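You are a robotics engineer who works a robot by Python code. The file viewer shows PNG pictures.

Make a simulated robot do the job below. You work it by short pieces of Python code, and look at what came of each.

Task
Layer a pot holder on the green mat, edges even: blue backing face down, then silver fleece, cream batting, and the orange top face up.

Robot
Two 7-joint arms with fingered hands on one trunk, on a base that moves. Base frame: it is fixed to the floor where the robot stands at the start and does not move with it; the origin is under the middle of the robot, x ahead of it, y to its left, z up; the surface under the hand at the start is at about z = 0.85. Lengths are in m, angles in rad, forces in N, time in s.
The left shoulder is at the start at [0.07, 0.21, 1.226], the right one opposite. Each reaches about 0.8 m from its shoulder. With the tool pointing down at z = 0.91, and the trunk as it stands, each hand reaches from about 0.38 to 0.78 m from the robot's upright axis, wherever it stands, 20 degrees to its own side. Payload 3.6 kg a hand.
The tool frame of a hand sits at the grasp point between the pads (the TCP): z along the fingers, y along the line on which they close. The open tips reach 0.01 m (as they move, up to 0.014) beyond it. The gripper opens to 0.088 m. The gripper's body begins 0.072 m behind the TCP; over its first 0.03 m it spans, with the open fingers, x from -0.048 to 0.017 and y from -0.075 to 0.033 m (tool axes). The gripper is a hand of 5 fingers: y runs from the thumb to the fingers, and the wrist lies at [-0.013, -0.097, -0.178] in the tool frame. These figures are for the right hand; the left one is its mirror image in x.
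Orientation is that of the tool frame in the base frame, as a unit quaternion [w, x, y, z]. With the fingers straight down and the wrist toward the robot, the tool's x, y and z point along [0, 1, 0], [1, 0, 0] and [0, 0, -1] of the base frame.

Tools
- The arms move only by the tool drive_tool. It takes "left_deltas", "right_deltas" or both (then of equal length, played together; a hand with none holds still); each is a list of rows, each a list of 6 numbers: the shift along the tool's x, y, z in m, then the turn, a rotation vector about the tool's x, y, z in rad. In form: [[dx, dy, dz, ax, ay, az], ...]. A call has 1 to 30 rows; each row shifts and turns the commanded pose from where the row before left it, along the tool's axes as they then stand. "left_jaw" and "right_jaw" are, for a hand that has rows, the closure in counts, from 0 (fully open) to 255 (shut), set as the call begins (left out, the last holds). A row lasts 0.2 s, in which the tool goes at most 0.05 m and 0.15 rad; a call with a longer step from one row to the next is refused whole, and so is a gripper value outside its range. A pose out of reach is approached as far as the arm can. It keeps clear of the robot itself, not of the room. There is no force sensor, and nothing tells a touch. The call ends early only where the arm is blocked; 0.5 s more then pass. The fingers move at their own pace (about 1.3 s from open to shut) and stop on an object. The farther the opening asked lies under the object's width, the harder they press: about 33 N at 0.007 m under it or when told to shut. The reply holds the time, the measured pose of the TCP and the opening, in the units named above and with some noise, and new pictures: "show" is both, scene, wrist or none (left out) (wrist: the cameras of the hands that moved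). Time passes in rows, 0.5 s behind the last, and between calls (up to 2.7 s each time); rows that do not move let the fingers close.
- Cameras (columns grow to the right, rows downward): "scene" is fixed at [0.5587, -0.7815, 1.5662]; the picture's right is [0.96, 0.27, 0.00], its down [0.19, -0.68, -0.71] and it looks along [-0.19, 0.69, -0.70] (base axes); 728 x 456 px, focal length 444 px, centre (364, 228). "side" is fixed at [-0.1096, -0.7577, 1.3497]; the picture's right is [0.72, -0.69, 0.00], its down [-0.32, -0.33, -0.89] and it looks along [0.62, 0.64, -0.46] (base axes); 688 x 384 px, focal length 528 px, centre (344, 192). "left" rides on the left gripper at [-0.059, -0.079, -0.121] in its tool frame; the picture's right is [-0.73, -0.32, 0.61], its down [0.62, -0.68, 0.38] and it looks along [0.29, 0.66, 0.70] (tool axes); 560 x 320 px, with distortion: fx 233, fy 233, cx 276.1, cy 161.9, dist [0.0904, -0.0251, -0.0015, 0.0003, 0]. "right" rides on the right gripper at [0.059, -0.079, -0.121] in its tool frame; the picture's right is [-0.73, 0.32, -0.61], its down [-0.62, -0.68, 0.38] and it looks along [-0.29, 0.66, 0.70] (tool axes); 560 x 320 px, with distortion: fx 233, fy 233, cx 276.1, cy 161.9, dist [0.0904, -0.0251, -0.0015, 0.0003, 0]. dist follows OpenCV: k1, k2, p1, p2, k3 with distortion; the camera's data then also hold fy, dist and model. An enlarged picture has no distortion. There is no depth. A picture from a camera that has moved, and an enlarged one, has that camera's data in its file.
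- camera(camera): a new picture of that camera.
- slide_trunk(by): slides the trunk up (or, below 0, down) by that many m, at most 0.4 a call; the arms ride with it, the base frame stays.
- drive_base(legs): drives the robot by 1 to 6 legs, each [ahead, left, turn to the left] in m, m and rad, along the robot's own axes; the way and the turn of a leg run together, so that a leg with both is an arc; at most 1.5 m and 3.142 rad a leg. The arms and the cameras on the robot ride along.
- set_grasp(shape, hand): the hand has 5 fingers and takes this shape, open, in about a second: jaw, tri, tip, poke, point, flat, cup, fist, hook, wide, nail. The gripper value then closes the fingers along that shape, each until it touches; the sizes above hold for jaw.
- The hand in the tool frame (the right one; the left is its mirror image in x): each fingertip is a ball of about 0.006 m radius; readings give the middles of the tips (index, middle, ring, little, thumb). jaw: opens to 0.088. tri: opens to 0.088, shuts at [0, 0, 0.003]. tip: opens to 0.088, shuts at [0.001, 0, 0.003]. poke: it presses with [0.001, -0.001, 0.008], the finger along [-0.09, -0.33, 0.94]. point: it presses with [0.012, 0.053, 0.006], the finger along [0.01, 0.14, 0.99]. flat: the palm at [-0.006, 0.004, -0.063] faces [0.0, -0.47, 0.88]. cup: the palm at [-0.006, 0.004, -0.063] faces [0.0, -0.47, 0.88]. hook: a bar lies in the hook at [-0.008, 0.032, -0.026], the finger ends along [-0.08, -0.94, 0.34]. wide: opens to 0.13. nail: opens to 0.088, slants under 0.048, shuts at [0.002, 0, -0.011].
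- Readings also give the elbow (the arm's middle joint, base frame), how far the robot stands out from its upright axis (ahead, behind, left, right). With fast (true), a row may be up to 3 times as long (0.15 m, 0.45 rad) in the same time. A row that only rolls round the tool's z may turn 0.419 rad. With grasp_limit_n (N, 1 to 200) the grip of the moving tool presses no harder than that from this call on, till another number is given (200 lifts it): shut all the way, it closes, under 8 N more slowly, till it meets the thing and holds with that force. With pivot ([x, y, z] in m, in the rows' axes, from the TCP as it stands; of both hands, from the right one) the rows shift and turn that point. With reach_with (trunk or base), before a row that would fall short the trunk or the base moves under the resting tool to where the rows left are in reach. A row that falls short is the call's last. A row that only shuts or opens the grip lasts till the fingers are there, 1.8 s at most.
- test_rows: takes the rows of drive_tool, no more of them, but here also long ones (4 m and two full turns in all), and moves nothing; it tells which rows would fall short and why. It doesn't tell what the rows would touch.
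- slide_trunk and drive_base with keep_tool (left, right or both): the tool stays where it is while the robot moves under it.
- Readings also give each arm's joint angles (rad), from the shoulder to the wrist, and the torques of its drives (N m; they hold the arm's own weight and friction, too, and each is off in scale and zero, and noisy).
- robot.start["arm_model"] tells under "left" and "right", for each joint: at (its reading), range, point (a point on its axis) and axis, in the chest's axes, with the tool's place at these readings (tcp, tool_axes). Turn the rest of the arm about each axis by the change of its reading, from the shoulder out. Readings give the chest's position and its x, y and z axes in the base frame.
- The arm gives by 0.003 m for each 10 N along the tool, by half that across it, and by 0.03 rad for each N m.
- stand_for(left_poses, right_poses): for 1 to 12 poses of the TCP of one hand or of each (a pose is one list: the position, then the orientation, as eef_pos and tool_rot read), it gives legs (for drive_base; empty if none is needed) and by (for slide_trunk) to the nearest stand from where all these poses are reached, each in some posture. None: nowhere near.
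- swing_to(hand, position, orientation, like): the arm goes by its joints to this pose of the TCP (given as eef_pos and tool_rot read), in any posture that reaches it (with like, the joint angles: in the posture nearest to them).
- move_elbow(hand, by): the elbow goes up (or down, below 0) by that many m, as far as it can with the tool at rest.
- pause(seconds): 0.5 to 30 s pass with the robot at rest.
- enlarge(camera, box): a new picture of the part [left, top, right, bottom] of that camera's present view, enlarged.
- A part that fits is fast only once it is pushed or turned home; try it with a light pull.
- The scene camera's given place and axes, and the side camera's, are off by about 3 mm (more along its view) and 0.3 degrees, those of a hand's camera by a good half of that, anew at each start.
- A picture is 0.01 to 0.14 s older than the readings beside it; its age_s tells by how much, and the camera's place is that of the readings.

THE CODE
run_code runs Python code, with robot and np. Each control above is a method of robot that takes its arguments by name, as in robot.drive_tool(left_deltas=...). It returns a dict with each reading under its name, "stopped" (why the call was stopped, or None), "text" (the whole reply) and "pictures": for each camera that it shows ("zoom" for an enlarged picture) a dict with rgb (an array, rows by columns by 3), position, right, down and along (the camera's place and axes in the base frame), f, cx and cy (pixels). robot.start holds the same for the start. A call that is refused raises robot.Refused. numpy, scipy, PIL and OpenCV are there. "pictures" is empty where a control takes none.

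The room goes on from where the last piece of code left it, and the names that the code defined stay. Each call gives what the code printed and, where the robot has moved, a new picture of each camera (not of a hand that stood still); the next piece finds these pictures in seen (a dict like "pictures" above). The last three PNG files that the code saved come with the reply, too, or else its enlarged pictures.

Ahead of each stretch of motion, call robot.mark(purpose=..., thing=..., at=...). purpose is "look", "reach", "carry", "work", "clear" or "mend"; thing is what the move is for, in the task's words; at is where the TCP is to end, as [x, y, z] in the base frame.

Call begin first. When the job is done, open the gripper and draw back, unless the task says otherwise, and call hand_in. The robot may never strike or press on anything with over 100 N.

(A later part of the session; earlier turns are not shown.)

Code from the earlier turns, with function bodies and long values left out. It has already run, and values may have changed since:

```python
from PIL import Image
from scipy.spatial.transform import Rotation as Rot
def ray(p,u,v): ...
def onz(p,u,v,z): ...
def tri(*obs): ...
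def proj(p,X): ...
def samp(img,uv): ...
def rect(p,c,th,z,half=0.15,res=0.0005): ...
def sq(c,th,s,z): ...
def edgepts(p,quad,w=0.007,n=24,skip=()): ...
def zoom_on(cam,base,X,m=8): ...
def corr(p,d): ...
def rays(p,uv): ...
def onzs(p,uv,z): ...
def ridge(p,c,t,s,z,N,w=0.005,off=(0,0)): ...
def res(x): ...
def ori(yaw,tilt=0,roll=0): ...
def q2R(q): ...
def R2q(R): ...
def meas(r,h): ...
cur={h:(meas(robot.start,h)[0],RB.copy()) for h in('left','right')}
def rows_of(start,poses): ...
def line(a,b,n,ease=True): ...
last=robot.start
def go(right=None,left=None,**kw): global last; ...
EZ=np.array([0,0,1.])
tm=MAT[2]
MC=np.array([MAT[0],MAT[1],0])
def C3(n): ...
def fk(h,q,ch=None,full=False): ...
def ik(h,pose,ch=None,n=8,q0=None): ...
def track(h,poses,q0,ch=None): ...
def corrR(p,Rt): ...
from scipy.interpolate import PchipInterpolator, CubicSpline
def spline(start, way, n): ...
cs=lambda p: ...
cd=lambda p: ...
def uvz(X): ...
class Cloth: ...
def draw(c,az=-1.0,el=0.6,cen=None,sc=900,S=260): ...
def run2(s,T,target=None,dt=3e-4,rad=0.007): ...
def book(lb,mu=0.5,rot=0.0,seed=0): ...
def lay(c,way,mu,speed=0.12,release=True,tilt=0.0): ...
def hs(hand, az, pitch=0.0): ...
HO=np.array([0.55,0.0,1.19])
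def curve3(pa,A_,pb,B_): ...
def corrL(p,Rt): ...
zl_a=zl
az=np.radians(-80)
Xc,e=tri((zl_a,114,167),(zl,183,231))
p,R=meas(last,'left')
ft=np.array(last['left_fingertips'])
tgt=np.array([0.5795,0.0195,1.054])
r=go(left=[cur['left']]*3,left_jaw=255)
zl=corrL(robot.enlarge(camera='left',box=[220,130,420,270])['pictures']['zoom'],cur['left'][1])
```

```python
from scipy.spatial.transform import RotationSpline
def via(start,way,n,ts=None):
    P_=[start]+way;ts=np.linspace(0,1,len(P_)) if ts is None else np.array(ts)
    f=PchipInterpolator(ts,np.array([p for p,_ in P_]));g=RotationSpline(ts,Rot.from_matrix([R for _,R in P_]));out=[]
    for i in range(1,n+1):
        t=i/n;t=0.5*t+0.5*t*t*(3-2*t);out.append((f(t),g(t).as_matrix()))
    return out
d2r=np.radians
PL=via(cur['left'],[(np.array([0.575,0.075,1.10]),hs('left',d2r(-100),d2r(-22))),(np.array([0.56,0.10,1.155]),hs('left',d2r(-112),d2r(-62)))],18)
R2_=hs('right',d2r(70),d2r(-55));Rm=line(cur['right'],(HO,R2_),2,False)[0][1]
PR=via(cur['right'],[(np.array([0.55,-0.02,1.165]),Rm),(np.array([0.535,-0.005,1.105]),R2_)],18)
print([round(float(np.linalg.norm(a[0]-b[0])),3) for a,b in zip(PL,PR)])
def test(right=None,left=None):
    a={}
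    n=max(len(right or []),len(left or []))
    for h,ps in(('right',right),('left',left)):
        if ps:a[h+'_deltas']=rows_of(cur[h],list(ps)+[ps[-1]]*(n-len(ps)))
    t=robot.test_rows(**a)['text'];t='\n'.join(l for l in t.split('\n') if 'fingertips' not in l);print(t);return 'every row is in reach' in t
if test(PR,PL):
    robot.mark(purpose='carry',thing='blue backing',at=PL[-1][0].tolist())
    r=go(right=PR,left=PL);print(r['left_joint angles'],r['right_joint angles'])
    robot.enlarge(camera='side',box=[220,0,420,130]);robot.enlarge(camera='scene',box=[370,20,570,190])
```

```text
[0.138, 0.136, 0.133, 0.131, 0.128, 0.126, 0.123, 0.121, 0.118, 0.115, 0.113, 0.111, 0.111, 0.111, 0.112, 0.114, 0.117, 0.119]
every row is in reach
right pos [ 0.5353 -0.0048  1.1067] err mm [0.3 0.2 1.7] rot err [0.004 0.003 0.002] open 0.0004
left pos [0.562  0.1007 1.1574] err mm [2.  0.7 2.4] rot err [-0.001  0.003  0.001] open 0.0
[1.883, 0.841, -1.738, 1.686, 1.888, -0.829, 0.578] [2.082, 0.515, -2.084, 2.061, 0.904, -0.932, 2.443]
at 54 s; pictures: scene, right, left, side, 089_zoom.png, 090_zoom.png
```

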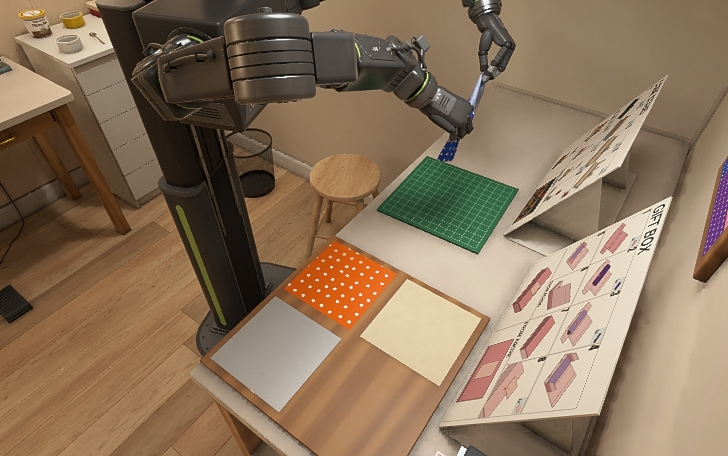

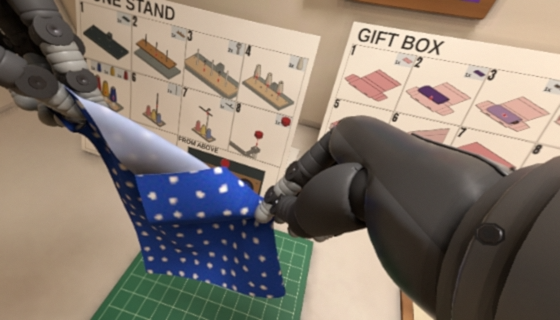

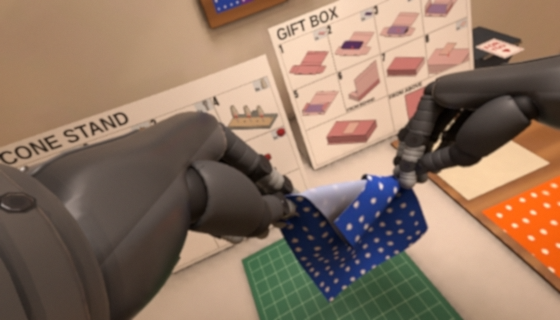

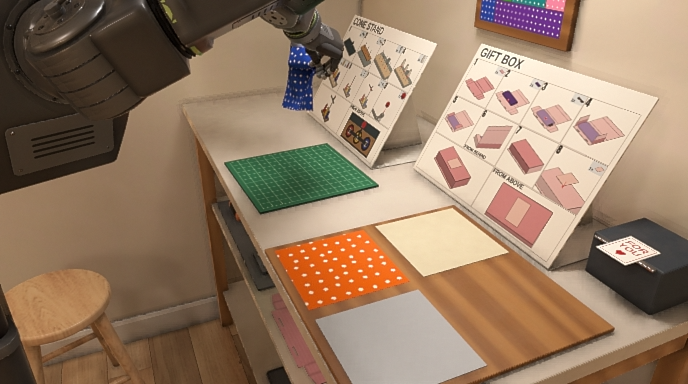

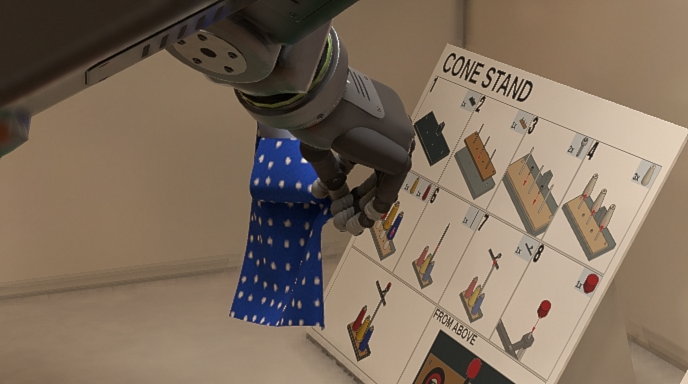

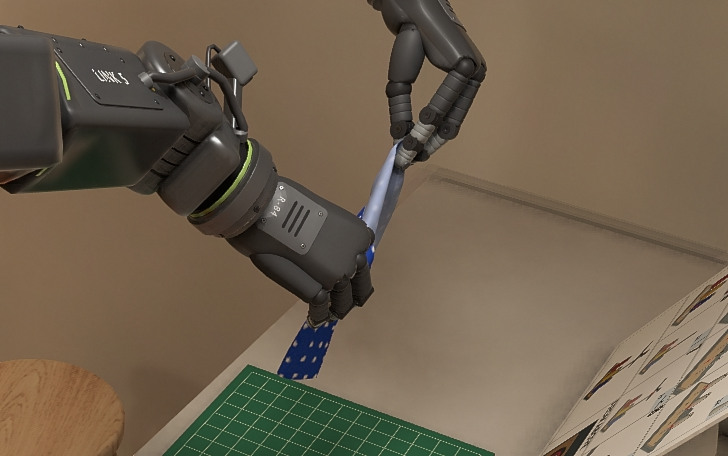

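```python
robot.mark(purpose='reach',thing='second corner of the blue backing',at=[0.53,0.04,1.01])
p0,R0_=cur['right']
PR=[cur['right']]*3+via(cur['right'],[(p0+np.array([-0.012,-0.04,0.0]),hs('right',d2r(72),d2r(-45))),(np.array([0.505,-0.075,1.06]),hs('right',d2r(72),d2r(-25)))],8)
if test(PR):
    r=go(right=PR,right_jaw=165);print(r['right_joint angles'],r['right_elbow'])
```

```text
every row is in reach
right pos [ 0.5058 -0.0749  1.0605] err mm [0.8 0.1 0.5] rot err [-0.001  0.002  0.   ] open 0.0302
[1.4, 1.056, -1.766, 2.265, 0.002, -0.672, 2.766] [0.2426, -0.4634, 1.1894]
at 58 s; pictures: scene, right, side
```

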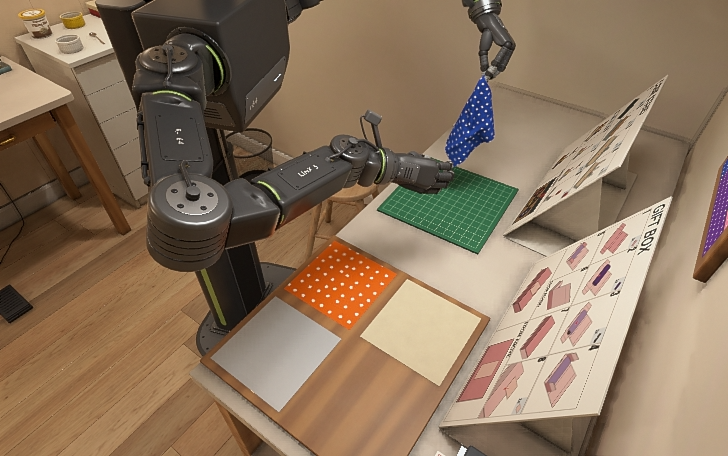

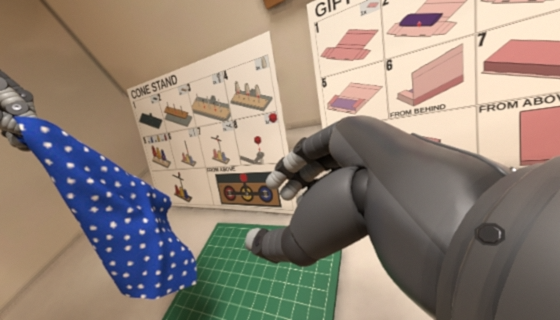

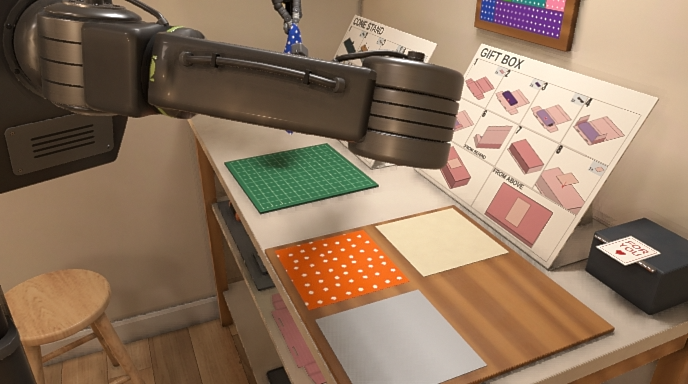

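```python
r=robot.pause(seconds=2.0);last=r
zs=cs(robot.enlarge(camera='scene',box=[390,60,570,180])['pictures']['zoom'])
zr=corrR(robot.enlarge(camera='right',box=[0,100,330,320])['pictures']['zoom'],cur['right'][1])
zl=corrL(robot.enlarge(camera='left',box=[180,150,460,320])['pictures']['zoom'],cur['left'][1])
```

```text
at 63 s; pictures: scene, side, 096_zoom.png, 097_zoom.png, 098_zoom.png
```

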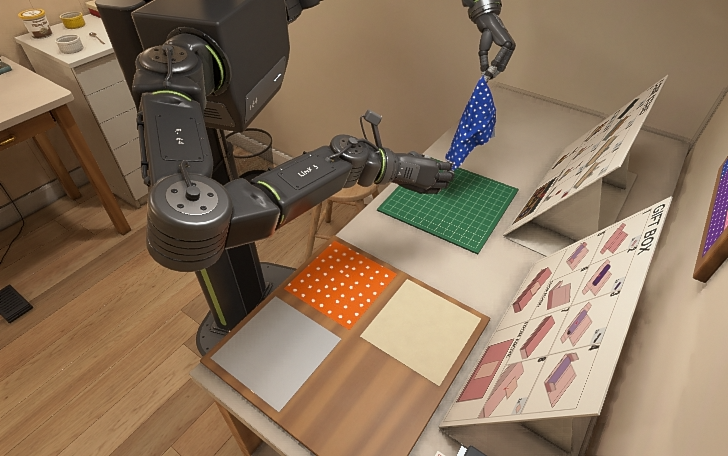

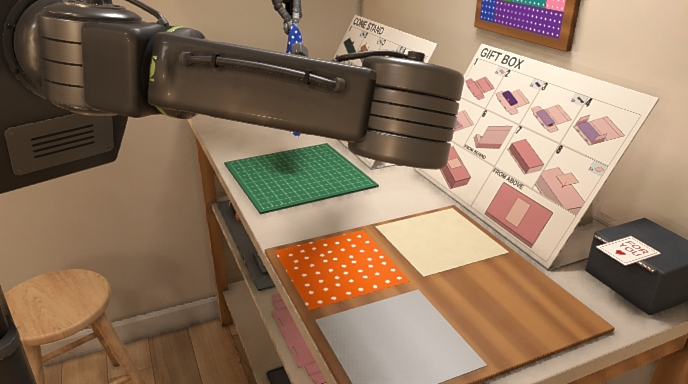

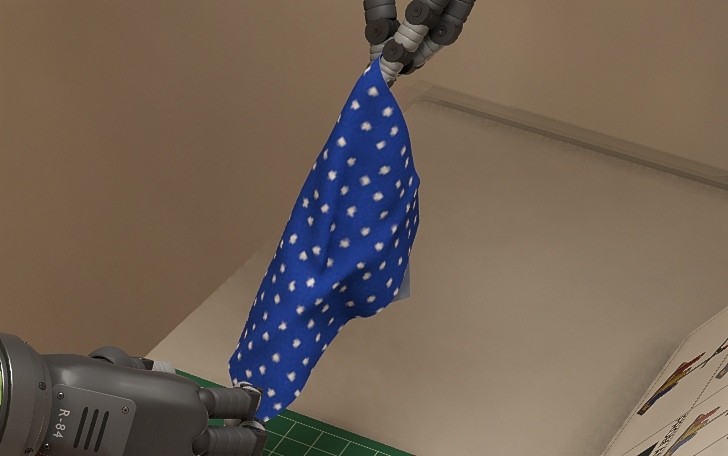

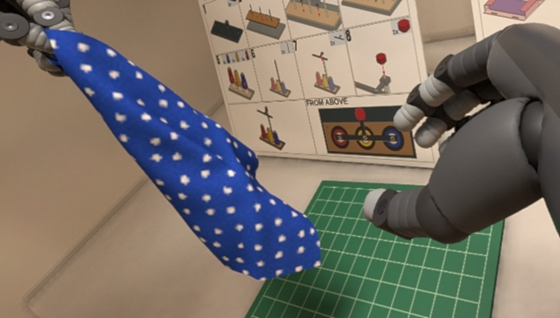

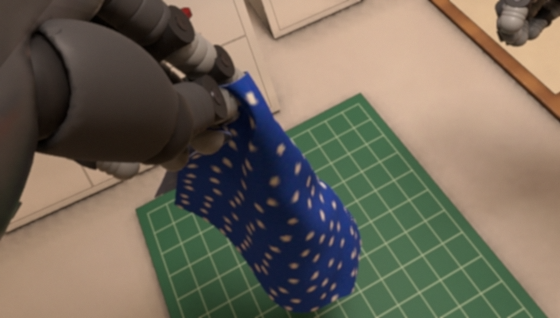

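```python
zs=cs(robot.enlarge(camera='scene',box=[420,90,540,175])['pictures']['zoom'])
zr=corrR(robot.enlarge(camera='right',box=[30,130,260,310])['pictures']['zoom'],cur['right'][1])
zl=corrL(robot.enlarge(camera='left',box=[220,200,400,320])['pictures']['zoom'],cur['left'][1])
```

```text
at 66 s; pictures: 100_zoom.png, 101_zoom.png, 102_zoom.png
```

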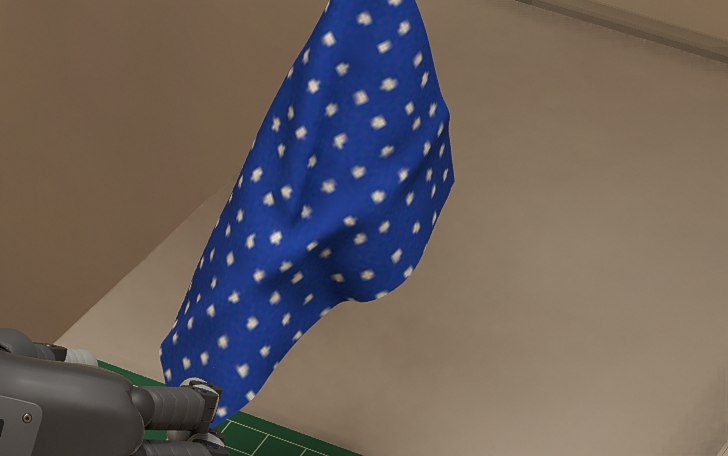

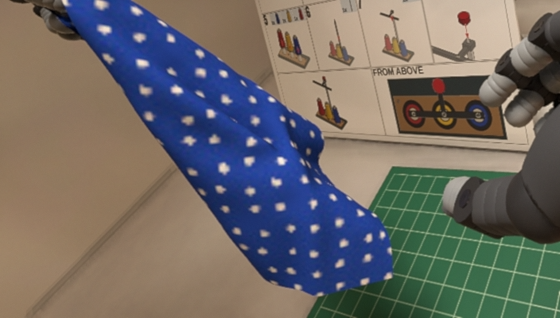

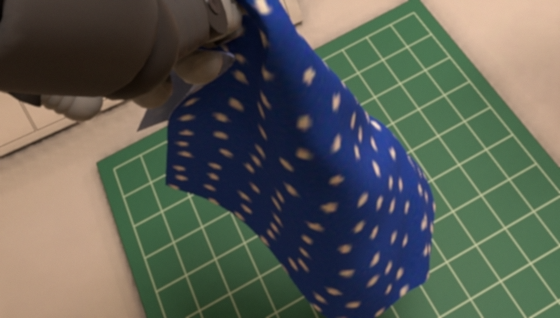

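```python
pl,Rl=meas(last,'left');pin=pl+Rl@[-0.002,0,0.003]
def ondist(p,u,v,c,D):
    o,d=ray(p,u,v);b=d@(o-c);q=b*b-((o-c)@(o-c)-D*D);return o+d*(-b+np.sqrt(q))
for D in (0.15,0.16):
    B_=ondist(zl,166,183,pin,D+0.005);T_=ondist(zl,137,130,pin,D);print(B_,T_,proj(zs,[B_,T_]))
print(pin,tri((zs,215,428),(zr,391,277)))
```

```text
[0.5974 0.1259 1.0083] [0.6192 0.1213 1.0201] [[410.6664 243.9249]
 [468.8506 233.2464]]
[0.601  0.1257 0.9987] [0.6236 0.121  1.0109] [[414.7329 264.805 ]
 [474.6233 254.171 ]]
[0.5606 0.0972 1.1561] (array([0.529 , 0.052 , 0.9445]), [0.0069, 0.0069])
at 66 s; pictures: none, as the robot has not moved
```

```python
def cone(lb,seed=0):
    c=Cloth(lb=lb,damp=15);n=c.n;q=c.rest[:,:2]-c.rest[0,:2];rr=np.linalg.norm(q,axis=1);ph=np.arctan2(q[:,1],q[:,0])-np.pi/4;ph[0]=0
    al=0.33
    for sg in(1,-1):
        ps=sg*ph/np.sin(al)
        X=np.stack([rr*np.sin(al)*np.sin(ps),-rr*np.sin(al)*np.cos(ps),-rr*np.cos(al)],1)
        t=c.T[2*(7*(n-1)+7)];nr=np.cross(X[t[1]]-X[t[0]],X[t[2]]-X[t[0]])
        if nr[1]<0:break
    c.pin=[n+1,1,n];c.x=X-X[n+1]+[0,0.10,0.26]+np.random.default_rng(seed).normal(0,0.0002,X.shape);c.run(1.5);c.damp=3;return c
out=[];CN={}
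for lb in (0.012,0.015):
    c=cone(lb);CN[lb]=c;n=c.n;print(lb,(c.x[[n-1,(n-1)*n,n*n-1]]-c.x[n+1]).round(3).tolist())
    w=[(0,0.10,0.226),(0,0.05,0.20),(0,0.0,0.15),(0,-0.045,0.10),(0,-0.085,0.05),(0,-0.13,0.012)]
    for mu in(0.3,0.9): out.append(lay(c,w,mu,tilt=0.5)[1])
Image.fromarray(np.vstack(out)).save('sim.png')
zs=cs(robot.enlarge(camera='scene',box=[420,90,540,175])['pictures']['zoom'])
```

```text
0.012 [[0.0, 0.061, -0.149], [-0.0, 0.067, -0.146], [-0.001, -0.033, -0.233]]
0.015 [[-0.002, 0.06, -0.149], [-0.001, 0.067, -0.146], [-0.001, -0.037, -0.232]]
at 69 s; pictures: sim.png
```

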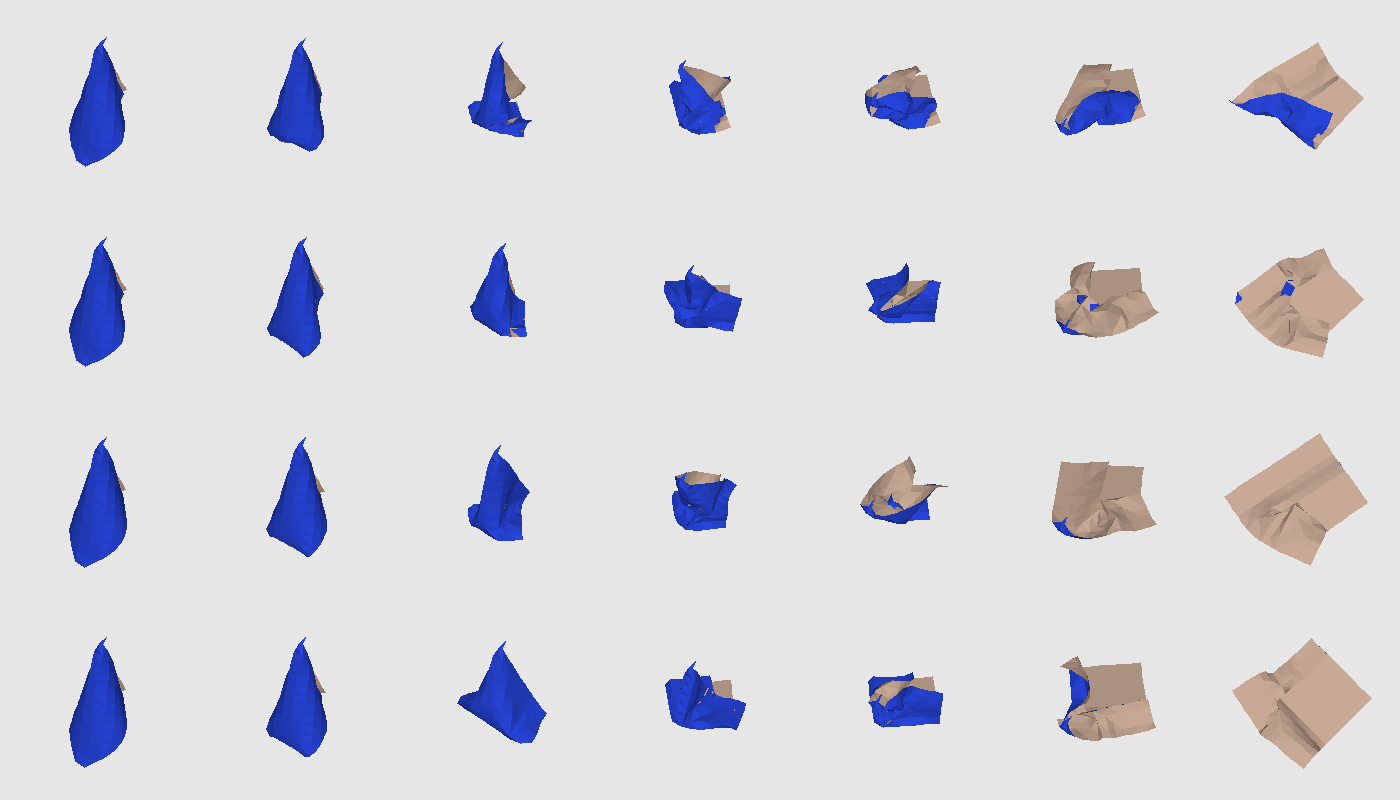

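```python
out=[]
for lb in (0.012,0.015):
    c=CN[lb]
    wa=[(0,0.10,0.224),(0,0.02,0.205),(0,-0.05,0.16),(0,-0.11,0.105),(0,-0.16,0.05),(0,-0.21,0.012)]
    wb=[(0,0.10,0.224),(0,0.0,0.205),(0,-0.09,0.16),(0,-0.17,0.105),(0,-0.24,0.05),(0,-0.31,0.012)]
    for w,mu in((wa,0.4),(wa,0.9),(wb,0.6)): out.append(lay(c,w,mu,tilt=0.5)[1])
Image.fromarray(np.vstack(out)).save('sim.png')
```

```text
at 69 s; pictures: sim.png
```

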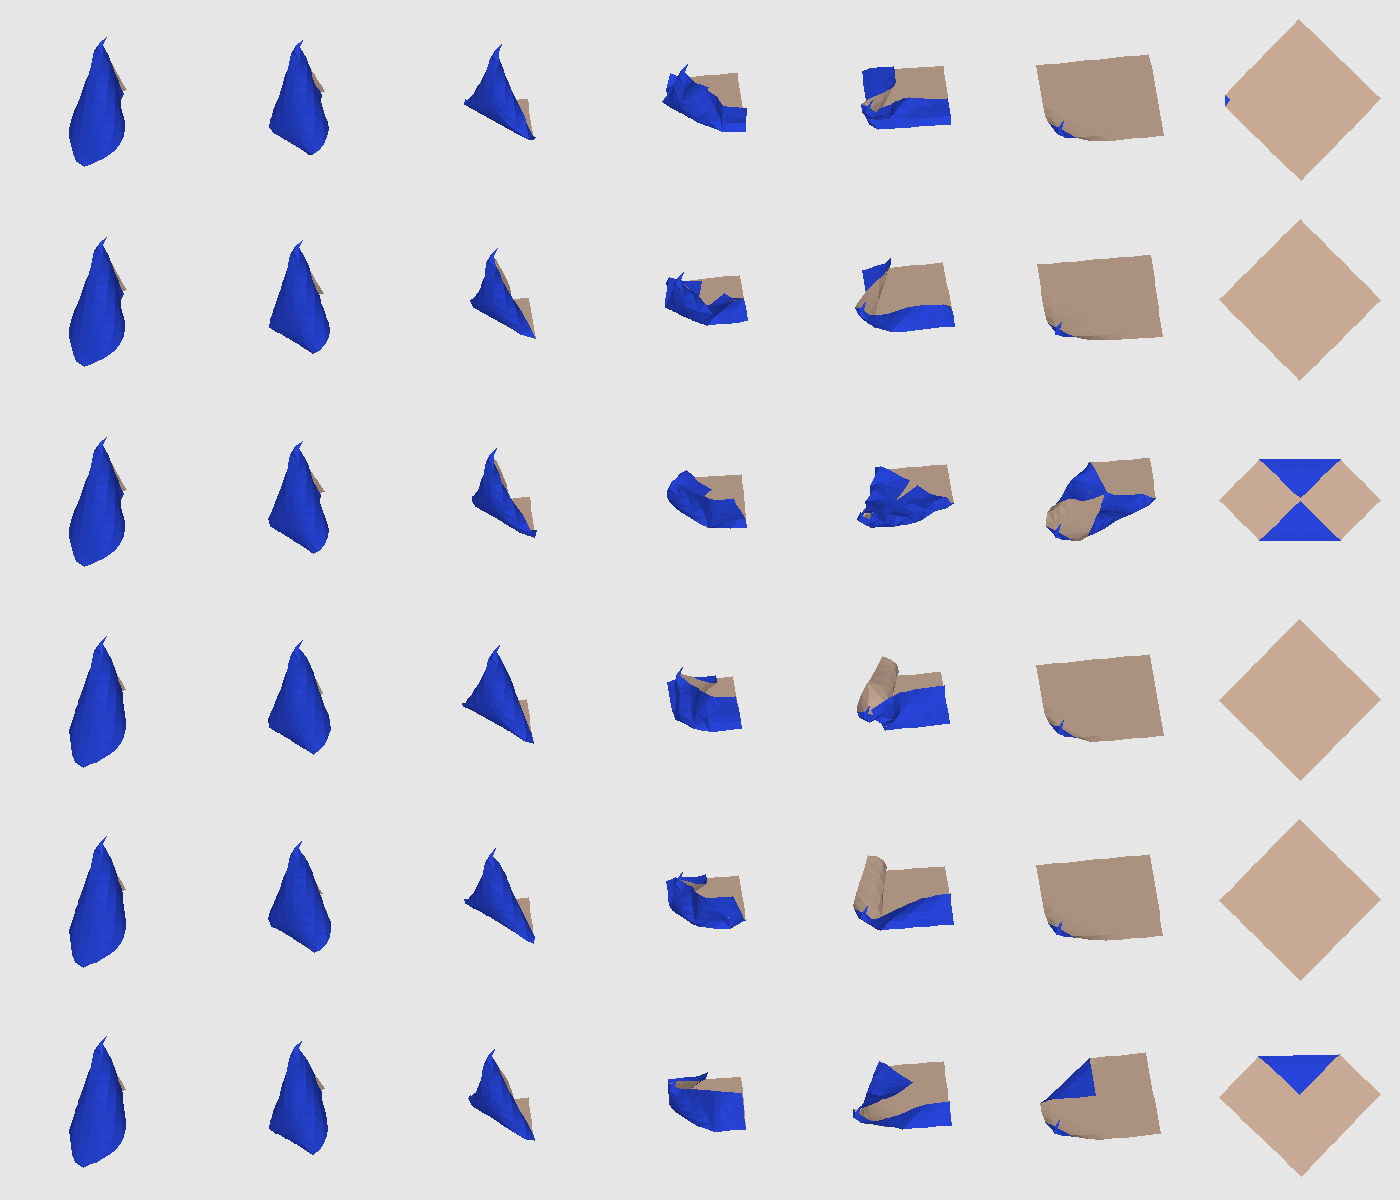

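```python
zs=cs(robot.enlarge(camera='scene',box=[420,90,540,175])['pictures']['zoom'])
zr=corrR(robot.enlarge(camera='right',box=[30,130,260,310])['pictures']['zoom'],cur['right'][1])
zl=corrL(robot.enlarge(camera='left',box=[220,200,400,320])['pictures']['zoom'],cur['left'][1])
```

```text
at 70 s; pictures: 104_zoom.png, 105_zoom.png, 106_zoom.png
```

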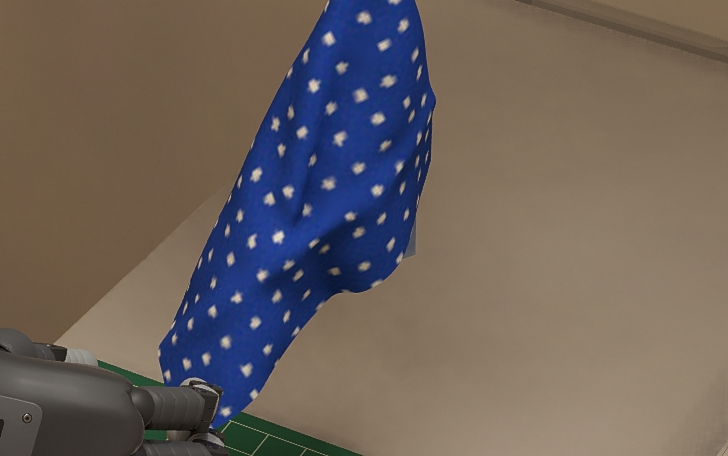

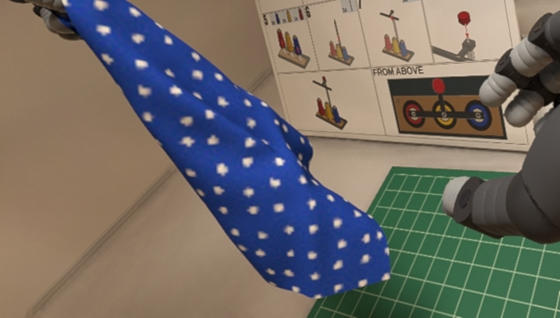

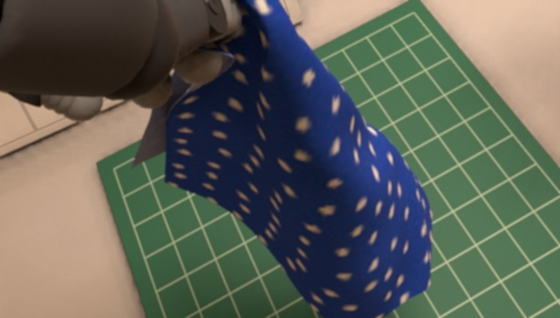

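```python
Dd=np.array([np.cos(tm-3*np.pi/4),np.sin(tm-3*np.pi/4),0]);ZM=0.857
endp=MC+Dd*0.098
def Lo(a,b):return hs('left',d2r(a),d2r(b))
S_=(np.array([0.675,0.195,ZM+0.245]),Lo(-112,-64))
W=[(np.array([0.668,0.185,ZM+0.226]),Lo(-112,-65)),(np.array([0.628,0.128,ZM+0.205]),Lo(-118,-68)),(endp-Dd*0.16+EZ*(ZM+0.16),Lo(-124,-72)),(endp-Dd*0.10+EZ*(ZM+0.105),Lo(-126,-76)),(endp-Dd*0.05+EZ*(ZM+0.052),Lo(-126,-80)),(endp+EZ*(ZM+0.018),Lo(-126,-82))]
park=(np.array([0.43,-0.32,1.02]),ori(d2r(5)))
PR=line(cur['right'],park,16)
test([park]*7,[S_]+W)
PL=via(cur['left'],[(np.array([0.64,0.165,ZM+0.275]),Lo(-112,-63)),S_],16,ts=[0,0.55,1])
if test(PR,PL):
    robot.mark(purpose='carry',thing='blue backing',at=W[-1][0].tolist())
    r=go(right=PR,left=PL);print(r['left_joint angles'],r['right_joint angles'])
```

```text
every row is in reach
every row is in reach
right pos [ 0.4307 -0.3185  1.0185] err mm [ 0.7  1.5 -1.5] rot err [ 0.004  0.002 -0.001] open 0.0301
left pos [0.6749 0.196  1.1051] err mm [-0.1  1.   3.1] rot err [-0.003  0.003  0.008] open 0.0
[1.651, 0.663, -1.614, 0.974, 2.108, -0.991, -0.052] [1.972, 1.566, -2.086, 2.314, 1.038, -0.997, 0.82]
at 74 s; pictures: scene, right, left, side
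```

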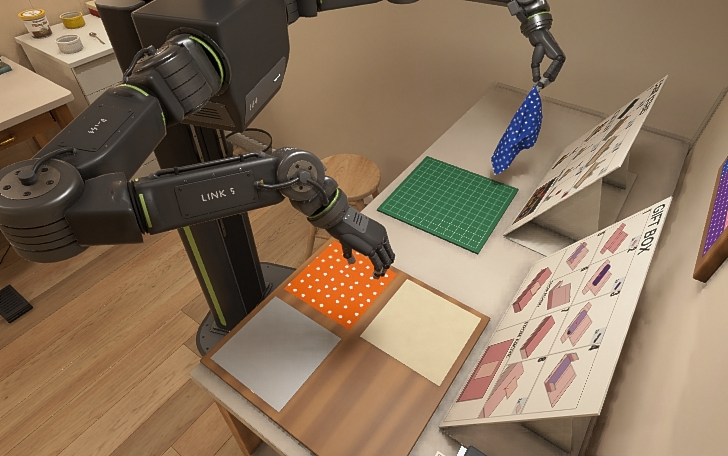

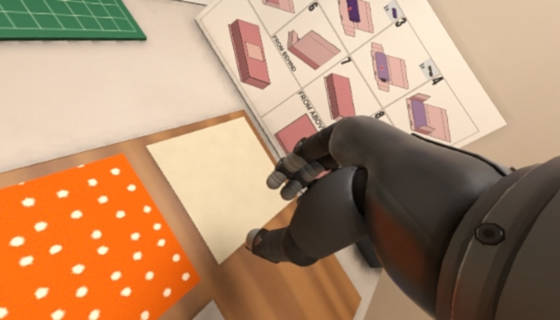

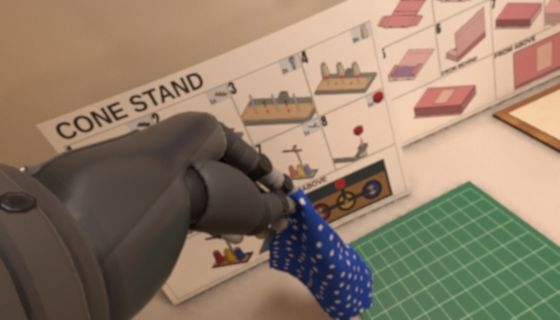

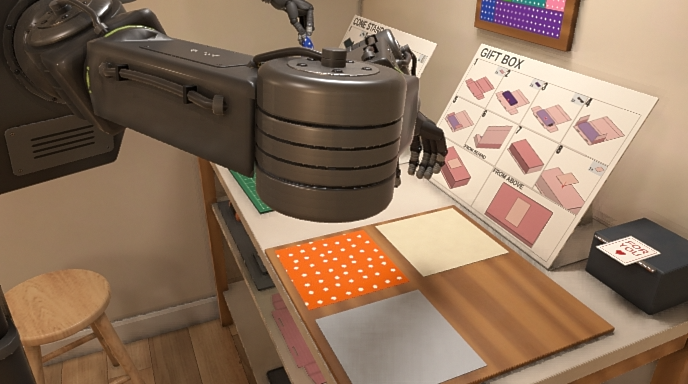

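```python
zs=cs(robot.enlarge(camera='scene',box=[440,80,600,200])['pictures']['zoom'])
zl=corrL(robot.enlarge(camera='left',box=[250,180,470,320])['pictures']['zoom'],cur['left'][1])
```

```text
at 75 s; pictures: 111_zoom.png, 112_zoom.png
```

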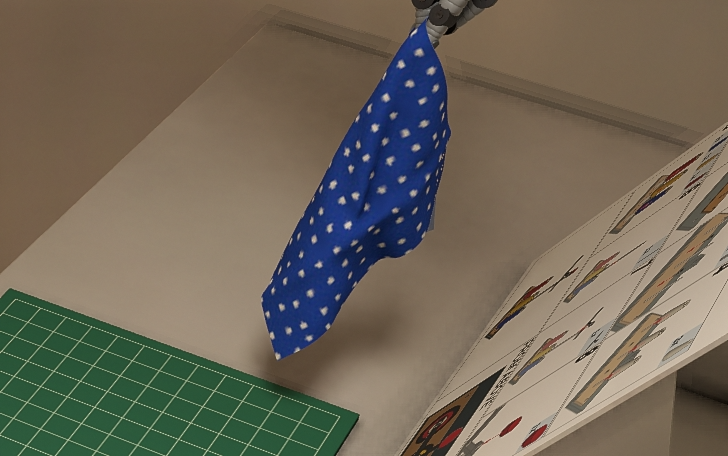

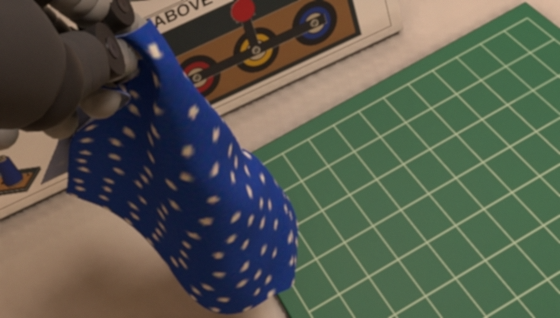

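```python
X,e=tri((zs,277,360),(zl,293,286));pl,Rl=meas(last,'left');print(X,e,X-pl,np.linalg.norm(X-pl))
Lh=pl[2]-X[2];dz=float(np.clip(Lh-0.232,-0.015,0.0))-0.002;print(dz)
W=[(np.array([0.668,0.185,ZM+0.226+dz]),Lo(-112,-65)),(np.array([0.628,0.128,ZM+0.205+dz]),Lo(-118,-68)),(endp-Dd*0.16+EZ*(ZM+0.16+dz*0.7),Lo(-124,-72)),(endp-Dd*0.10+EZ*(ZM+0.105+dz*0.4),Lo(-126,-76)),(endp-Dd*0.05+EZ*(ZM+0.052),Lo(-126,-80)),(endp+EZ*(ZM+0.018),Lo(-126,-82))]
PL=via(cur['left'],W[:3],10,ts=[0,0.22,0.62,1])
r=go(left=PL)
zs=cs(robot.enlarge(camera='scene',box=[390,90,570,230])['pictures']['zoom'])
```

```text
[0.6316 0.166  0.8754] [0.0094, 0.0094] [-0.0433 -0.03   -0.2297] 0.2357013863470945
-0.004272701711822506
left pos [0.5941 0.0942 1.0153] err mm [1.4 2.1 1.3] rot err [ 0.003  0.008 -0.001] open 0.0
at 78 s; pictures: scene, left, side, 114_zoom.png
```

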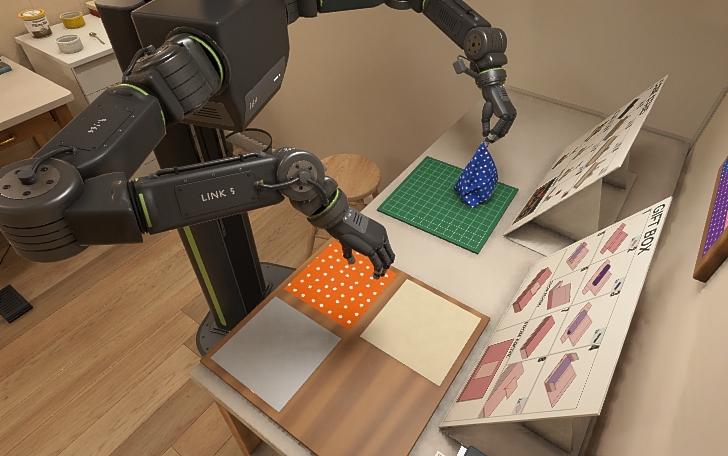

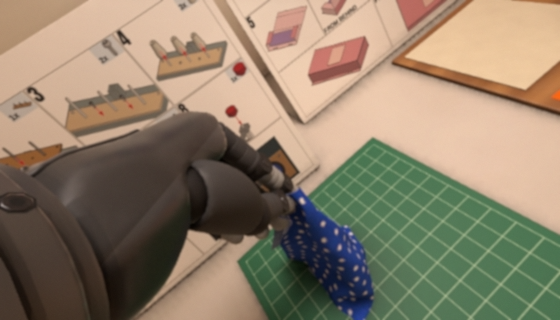

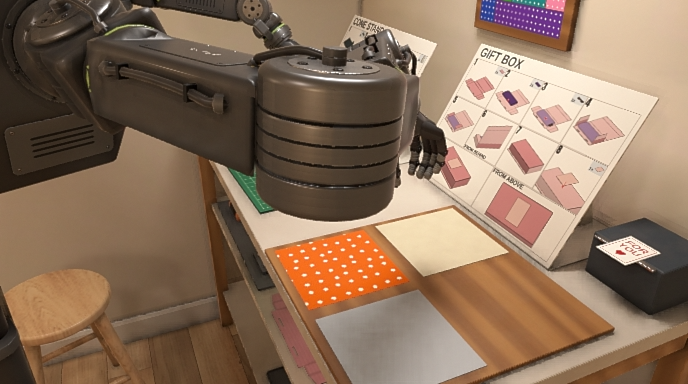

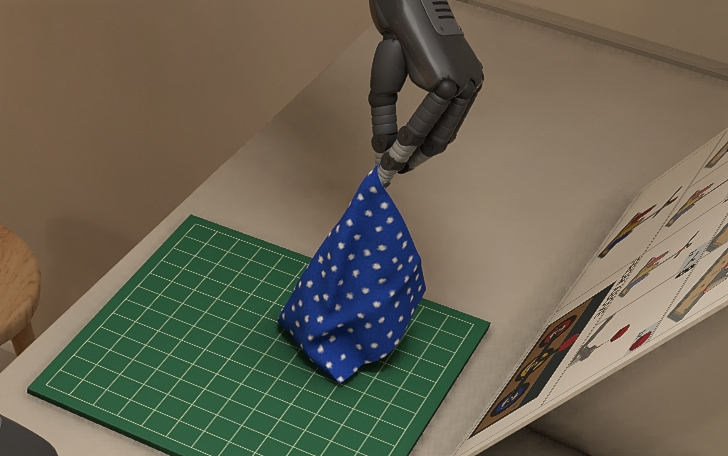

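```python
print(onzs(zs,[(279,320),(340,383),(385,355),(425,295)],ZM+0.002),cur['left'][0])
zl=corrL(robot.enlarge(camera='left',box=[220,180,440,320])['pictures']['zoom'],cur['left'][1])
zs=cs(robot.enlarge(camera='scene',box=[420,135,540,215])['pictures']['zoom'])
out=[]
for lb,mu in((0.012,0.15),(0.015,0.15),(0.015,0.25)):
    c,im=lay(CN[lb],wa,mu,tilt=0.5);out.append(im)
Image.fromarray(np.vstack(out)).save('sim.png')
Image.fromarray(zs['rgb']).save('a.png');Image.fromarray(zl['rgb']).save('b.png')
```

```text
[[0.5428 0.1038 0.859 ]
 [0.5952 0.0437 0.859 ]
 [0.6243 0.0844 0.859 ]
 [0.6485 0.1654 0.859 ]] [0.5927 0.0921 1.014 ]
at 79 s; pictures: sim.png, a.png, b.png
```

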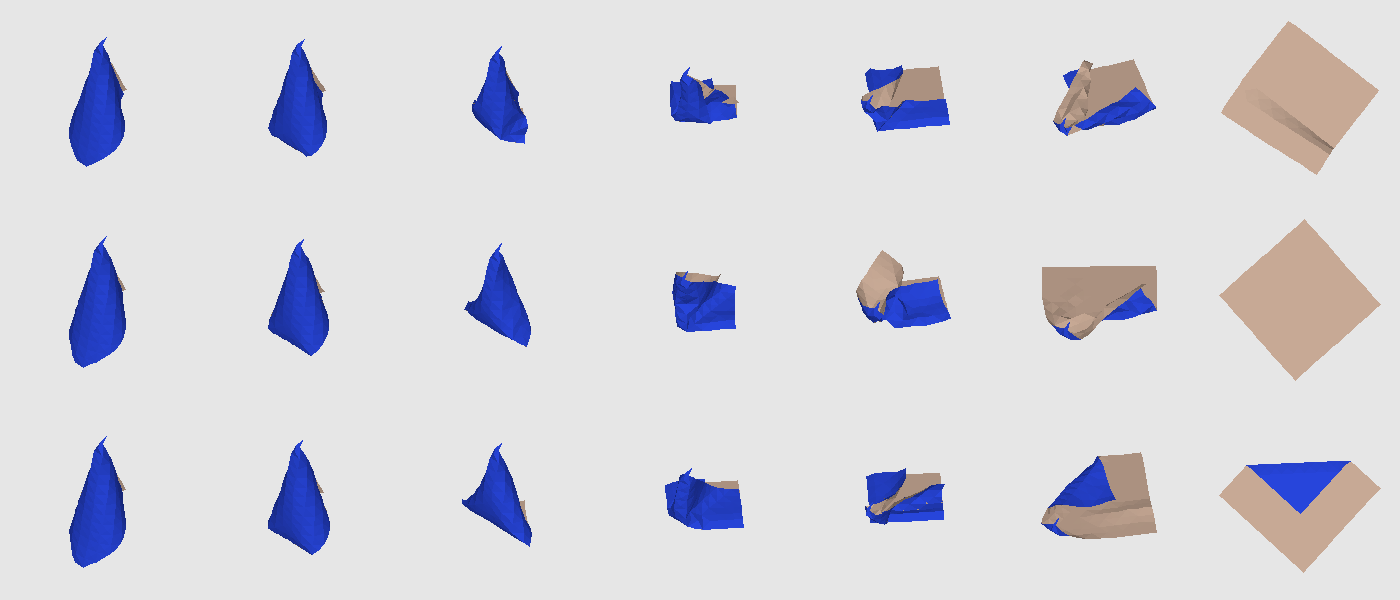

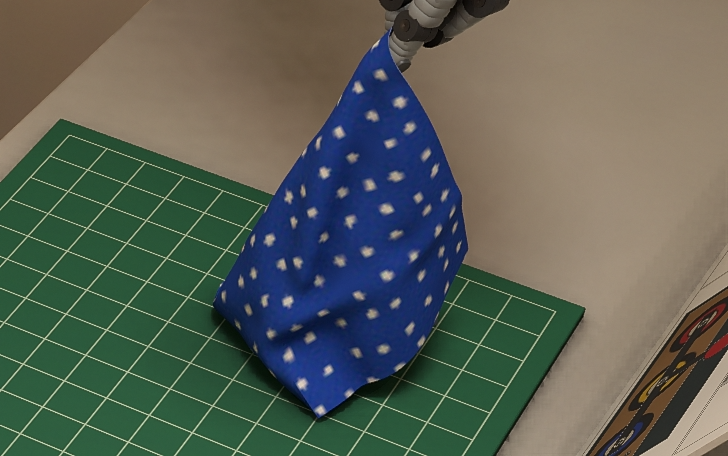

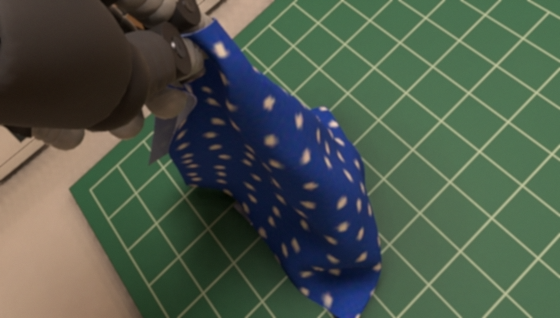

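```python
ST={}
for lb in (0.012,0.015):
  for mu in (0.1,0.2,0.3,0.5):
    c,_=lay(CN[lb],[(0,0.10,0.222),(0,0.03,0.2),(0,-0.02,0.155)],mu,release=False,tilt=0.2);c.run(0.7);ST[lb,mu]=c
    low=c.x[c.x[:,2]<0.012];print(lb,mu,'front',round(-0.02-low[:,1].min(),3),'tip behind',round(c.x[-1,1]+0.02,3),'width',round(np.ptp(low[:,0]),3))
Image.fromarray(np.vstack([np.hstack([draw(ST[lb,mu],az=-1.57+0.8,el=0.7) for mu in(0.1,0.2,0.3,0.5)]) for lb in(0.012,0.015)])).save('sim.png')
```

```text
0.012 0.1 front 0.034 tip behind 0.045 width 0.106
0.012 0.2 front 0.025 tip behind 0.053 width 0.106
0.012 0.3 front 0.014 tip behind 0.065 width 0.123
0.012 0.5 front 0.008 tip behind 0.072 width 0.14
0.015 0.1 front 0.09 tip behind -0.083 width 0.108
0.015 0.2 front 0.026 tip behind 0.053 width 0.106
0.015 0.3 front 0.011 tip behind 0.069 width 0.132
0.015 0.5 front 0.004 tip behind 0.075 width 0.141
at 79 s; pictures: sim.png
```

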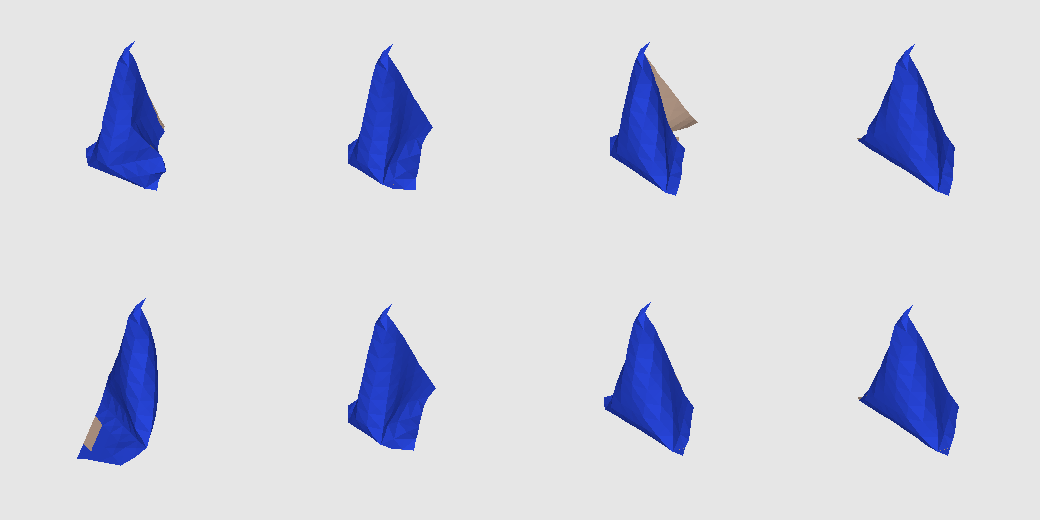

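```python
paths={'a':([(0.06,0.105),(0.11,0.05),(0.16,0.015)],0.12),'b':([(0.03,0.11),(0.08,0.055),(0.17,0.02)],0.12),'c':([(0.06,0.105),(0.12,0.05),(0.20,0.018)],0.12),'d':([(0.06,0.105),(0.11,0.05),(0.17,0.018)],0.28),'e':([(0.04,0.09),(0.09,0.035),(0.19,0.018)],0.25)}
rowsim=[]
for k,(w,sp_) in paths.items():
    ims=[]
    for key,mu in(((0.012,0.2),0.2),((0.015,0.2),0.2),((0.012,0.1),0.13),((0.015,0.2),0.3)):
        c,im=lay(ST[key],[(0,-0.02-a,z) for a,z in w],mu,speed=sp_,tilt=0.3);ims.append(im[:,-200:])
        print(k,key,mu,'centre from start',round(-0.02-c.x[:,1].mean(),3),'zmax',round(c.x[:,2].max(),3))
    rowsim.append(np.hstack(ims))
Image.fromarray(np.vstack(rowsim)).save('sim.png')
```

```text
a (0.012, 0.2) 0.2 centre from start 0.071 zmax 0.027
a (0.015, 0.2) 0.2 centre from start 0.066 zmax 0.025
a (0.012, 0.1) 0.13 centre from start 0.068 zmax 0.026
a (0.015, 0.2) 0.3 centre from start 0.071 zmax 0.033
b (0.012, 0.2) 0.2 centre from start 0.086 zmax 0.024
b (0.015, 0.2) 0.2 centre from start 0.079 zmax 0.037
b (0.012, 0.1) 0.13 centre from start 0.081 zmax 0.025
b (0.015, 0.2) 0.3 centre from start 0.075 zmax 0.02
c (0.012, 0.2) 0.2 centre from start 0.105 zmax 0.019
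c (0.015, 0.2) 0.2 centre from start 0.104 zmax 0.028
c (0.012, 0.1) 0.13 centre from start 0.108 zmax 0.023
c (0.015, 0.2) 0.3 centre from start 0.1 zmax 0.0
d (0.012, 0.2) 0.2 centre from start 0.084 zmax 0.031
d (0.015, 0.2) 0.2 centre from start 0.094 zmax 0.0
d (0.012, 0.1) 0.13 centre from start 0.103 zmax 0.029
d (0.015, 0.2) 0.3 centre from start 0.082 zmax 0.0
e (0.012, 0.2) 0.2 centre from start 0.112 zmax 0.033
e (0.015, 0.2) 0.2 centre from start 0.124 zmax 0.047
e (0.012, 0.1) 0.13 centre from start 0.114 zmax 0.025
e (0.015, 0.2) 0.3 centre from start 0.109 zmax 0.037
at 79 s; pictures: sim.png
```

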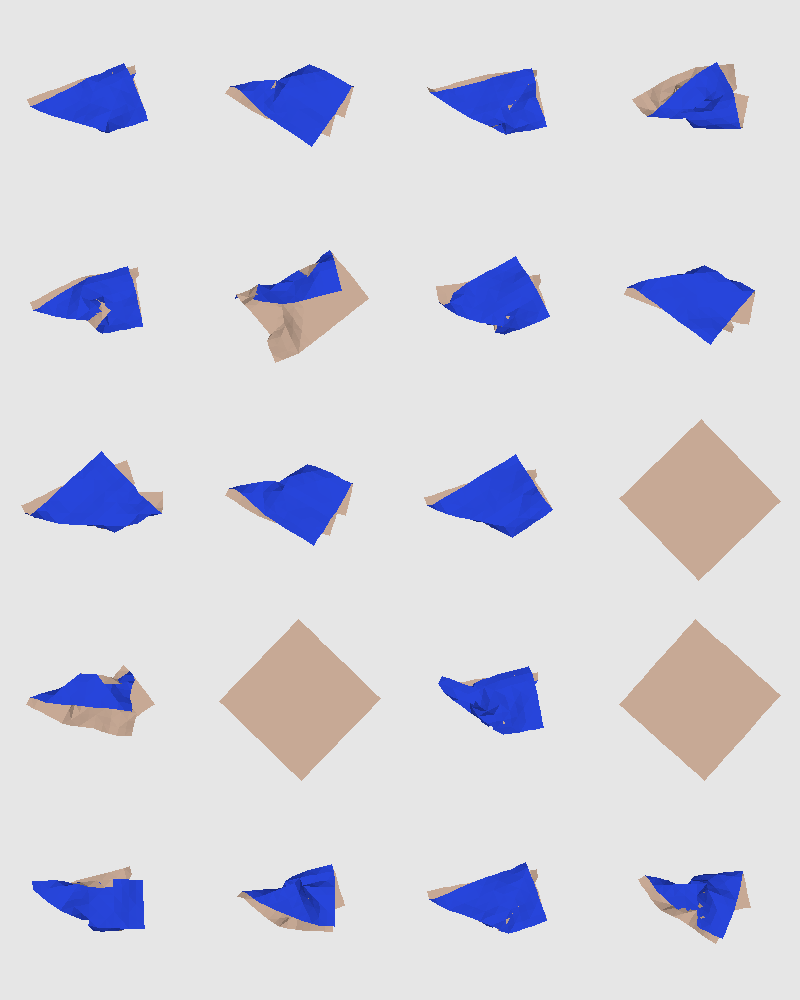

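```python
def lay_t(c,w,T,mu,tilt=0.3,n=14):
    c=c.copy();c.mu=mu;off=c.x[c.pin]-c.x[c.pin[0]];p=c.x[c.pin[0]].copy()
    pts=np.array([p]+[(p[0],p[1]-a,z) for a,z in w]);d=np.r_[0,np.cumsum(np.linalg.norm(np.diff(pts,axis=0),axis=1))];f=PchipInterpolator(d/d[-1],pts)
    for i in range(1,n+1):
        t=i/n;t=t*t*(3-2*t);c.run(T/n,f(t)+off@Rot.from_rotvec([tilt*t,0,0]).as_matrix().T)
    c.run(0.6);return c,p[1]-c.x[:,1].mean()
def up(c):
    nr=np.cross(c.x[c.T[:,1]]-c.x[c.T[:,0]],c.x[c.T[:,2]]-c.x[c.T[:,0]]);return -nr[:,2].sum()/np.linalg.norm(nr,axis=1).sum()
paths={'f':([(0.08,0.13),(0.14,0.07),(0.17,0.018)],1.0),'g':([(0.08,0.13),(0.14,0.07),(0.17,0.018)],0.6),'h':([(0.06,0.105),(0.11,0.05),(0.17,0.018)],0.6),'i':([(0.08,0.145),(0.15,0.09),(0.20,0.018)],0.8),'j':([(0.08,0.13),(0.14,0.07),(0.20,0.018)],2.5)}
rowsim=[]
for k,(w,T) in paths.items():
    ims=[];s=''
    for key,mu in(((0.012,0.2),0.2),((0.015,0.2),0.2),((0.012,0.1),0.13),((0.015,0.2),0.3),((0.012,0.3),0.3),((0.015,0.3),0.2)):
        c,cy=lay_t(ST[key],w,T,mu);ims.append(draw(c,az=0,el=1.55,S=200,sc=650));s+=' (%.2f %.3f)'%(up(c),cy)
    print(k,s);rowsim.append(np.hstack(ims))
Image.fromarray(np.vstack(rowsim)).save('sim.png')
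```

```text
f  (0.77 0.078) (0.95 0.083) (0.84 0.072) (0.96 0.077) (0.23 0.066) (0.96 0.075)
g  (0.65 0.083) (0.96 0.074) (0.82 0.088) (0.96 0.075) (0.56 0.073) (0.96 0.072)
h  (0.74 0.089) (0.94 0.089) (0.04 0.091) (0.96 0.074) (0.58 0.070) (0.95 0.084)
i  (0.96 0.103) (0.96 0.103) (0.51 0.106) (0.96 0.103) (0.60 0.101) (0.97 0.101)
j  (0.96 0.108) (0.97 0.101) (0.97 0.101) (0.97 0.097) (0.72 0.098) (0.97 0.102)
at 79 s; pictures: sim.png
```

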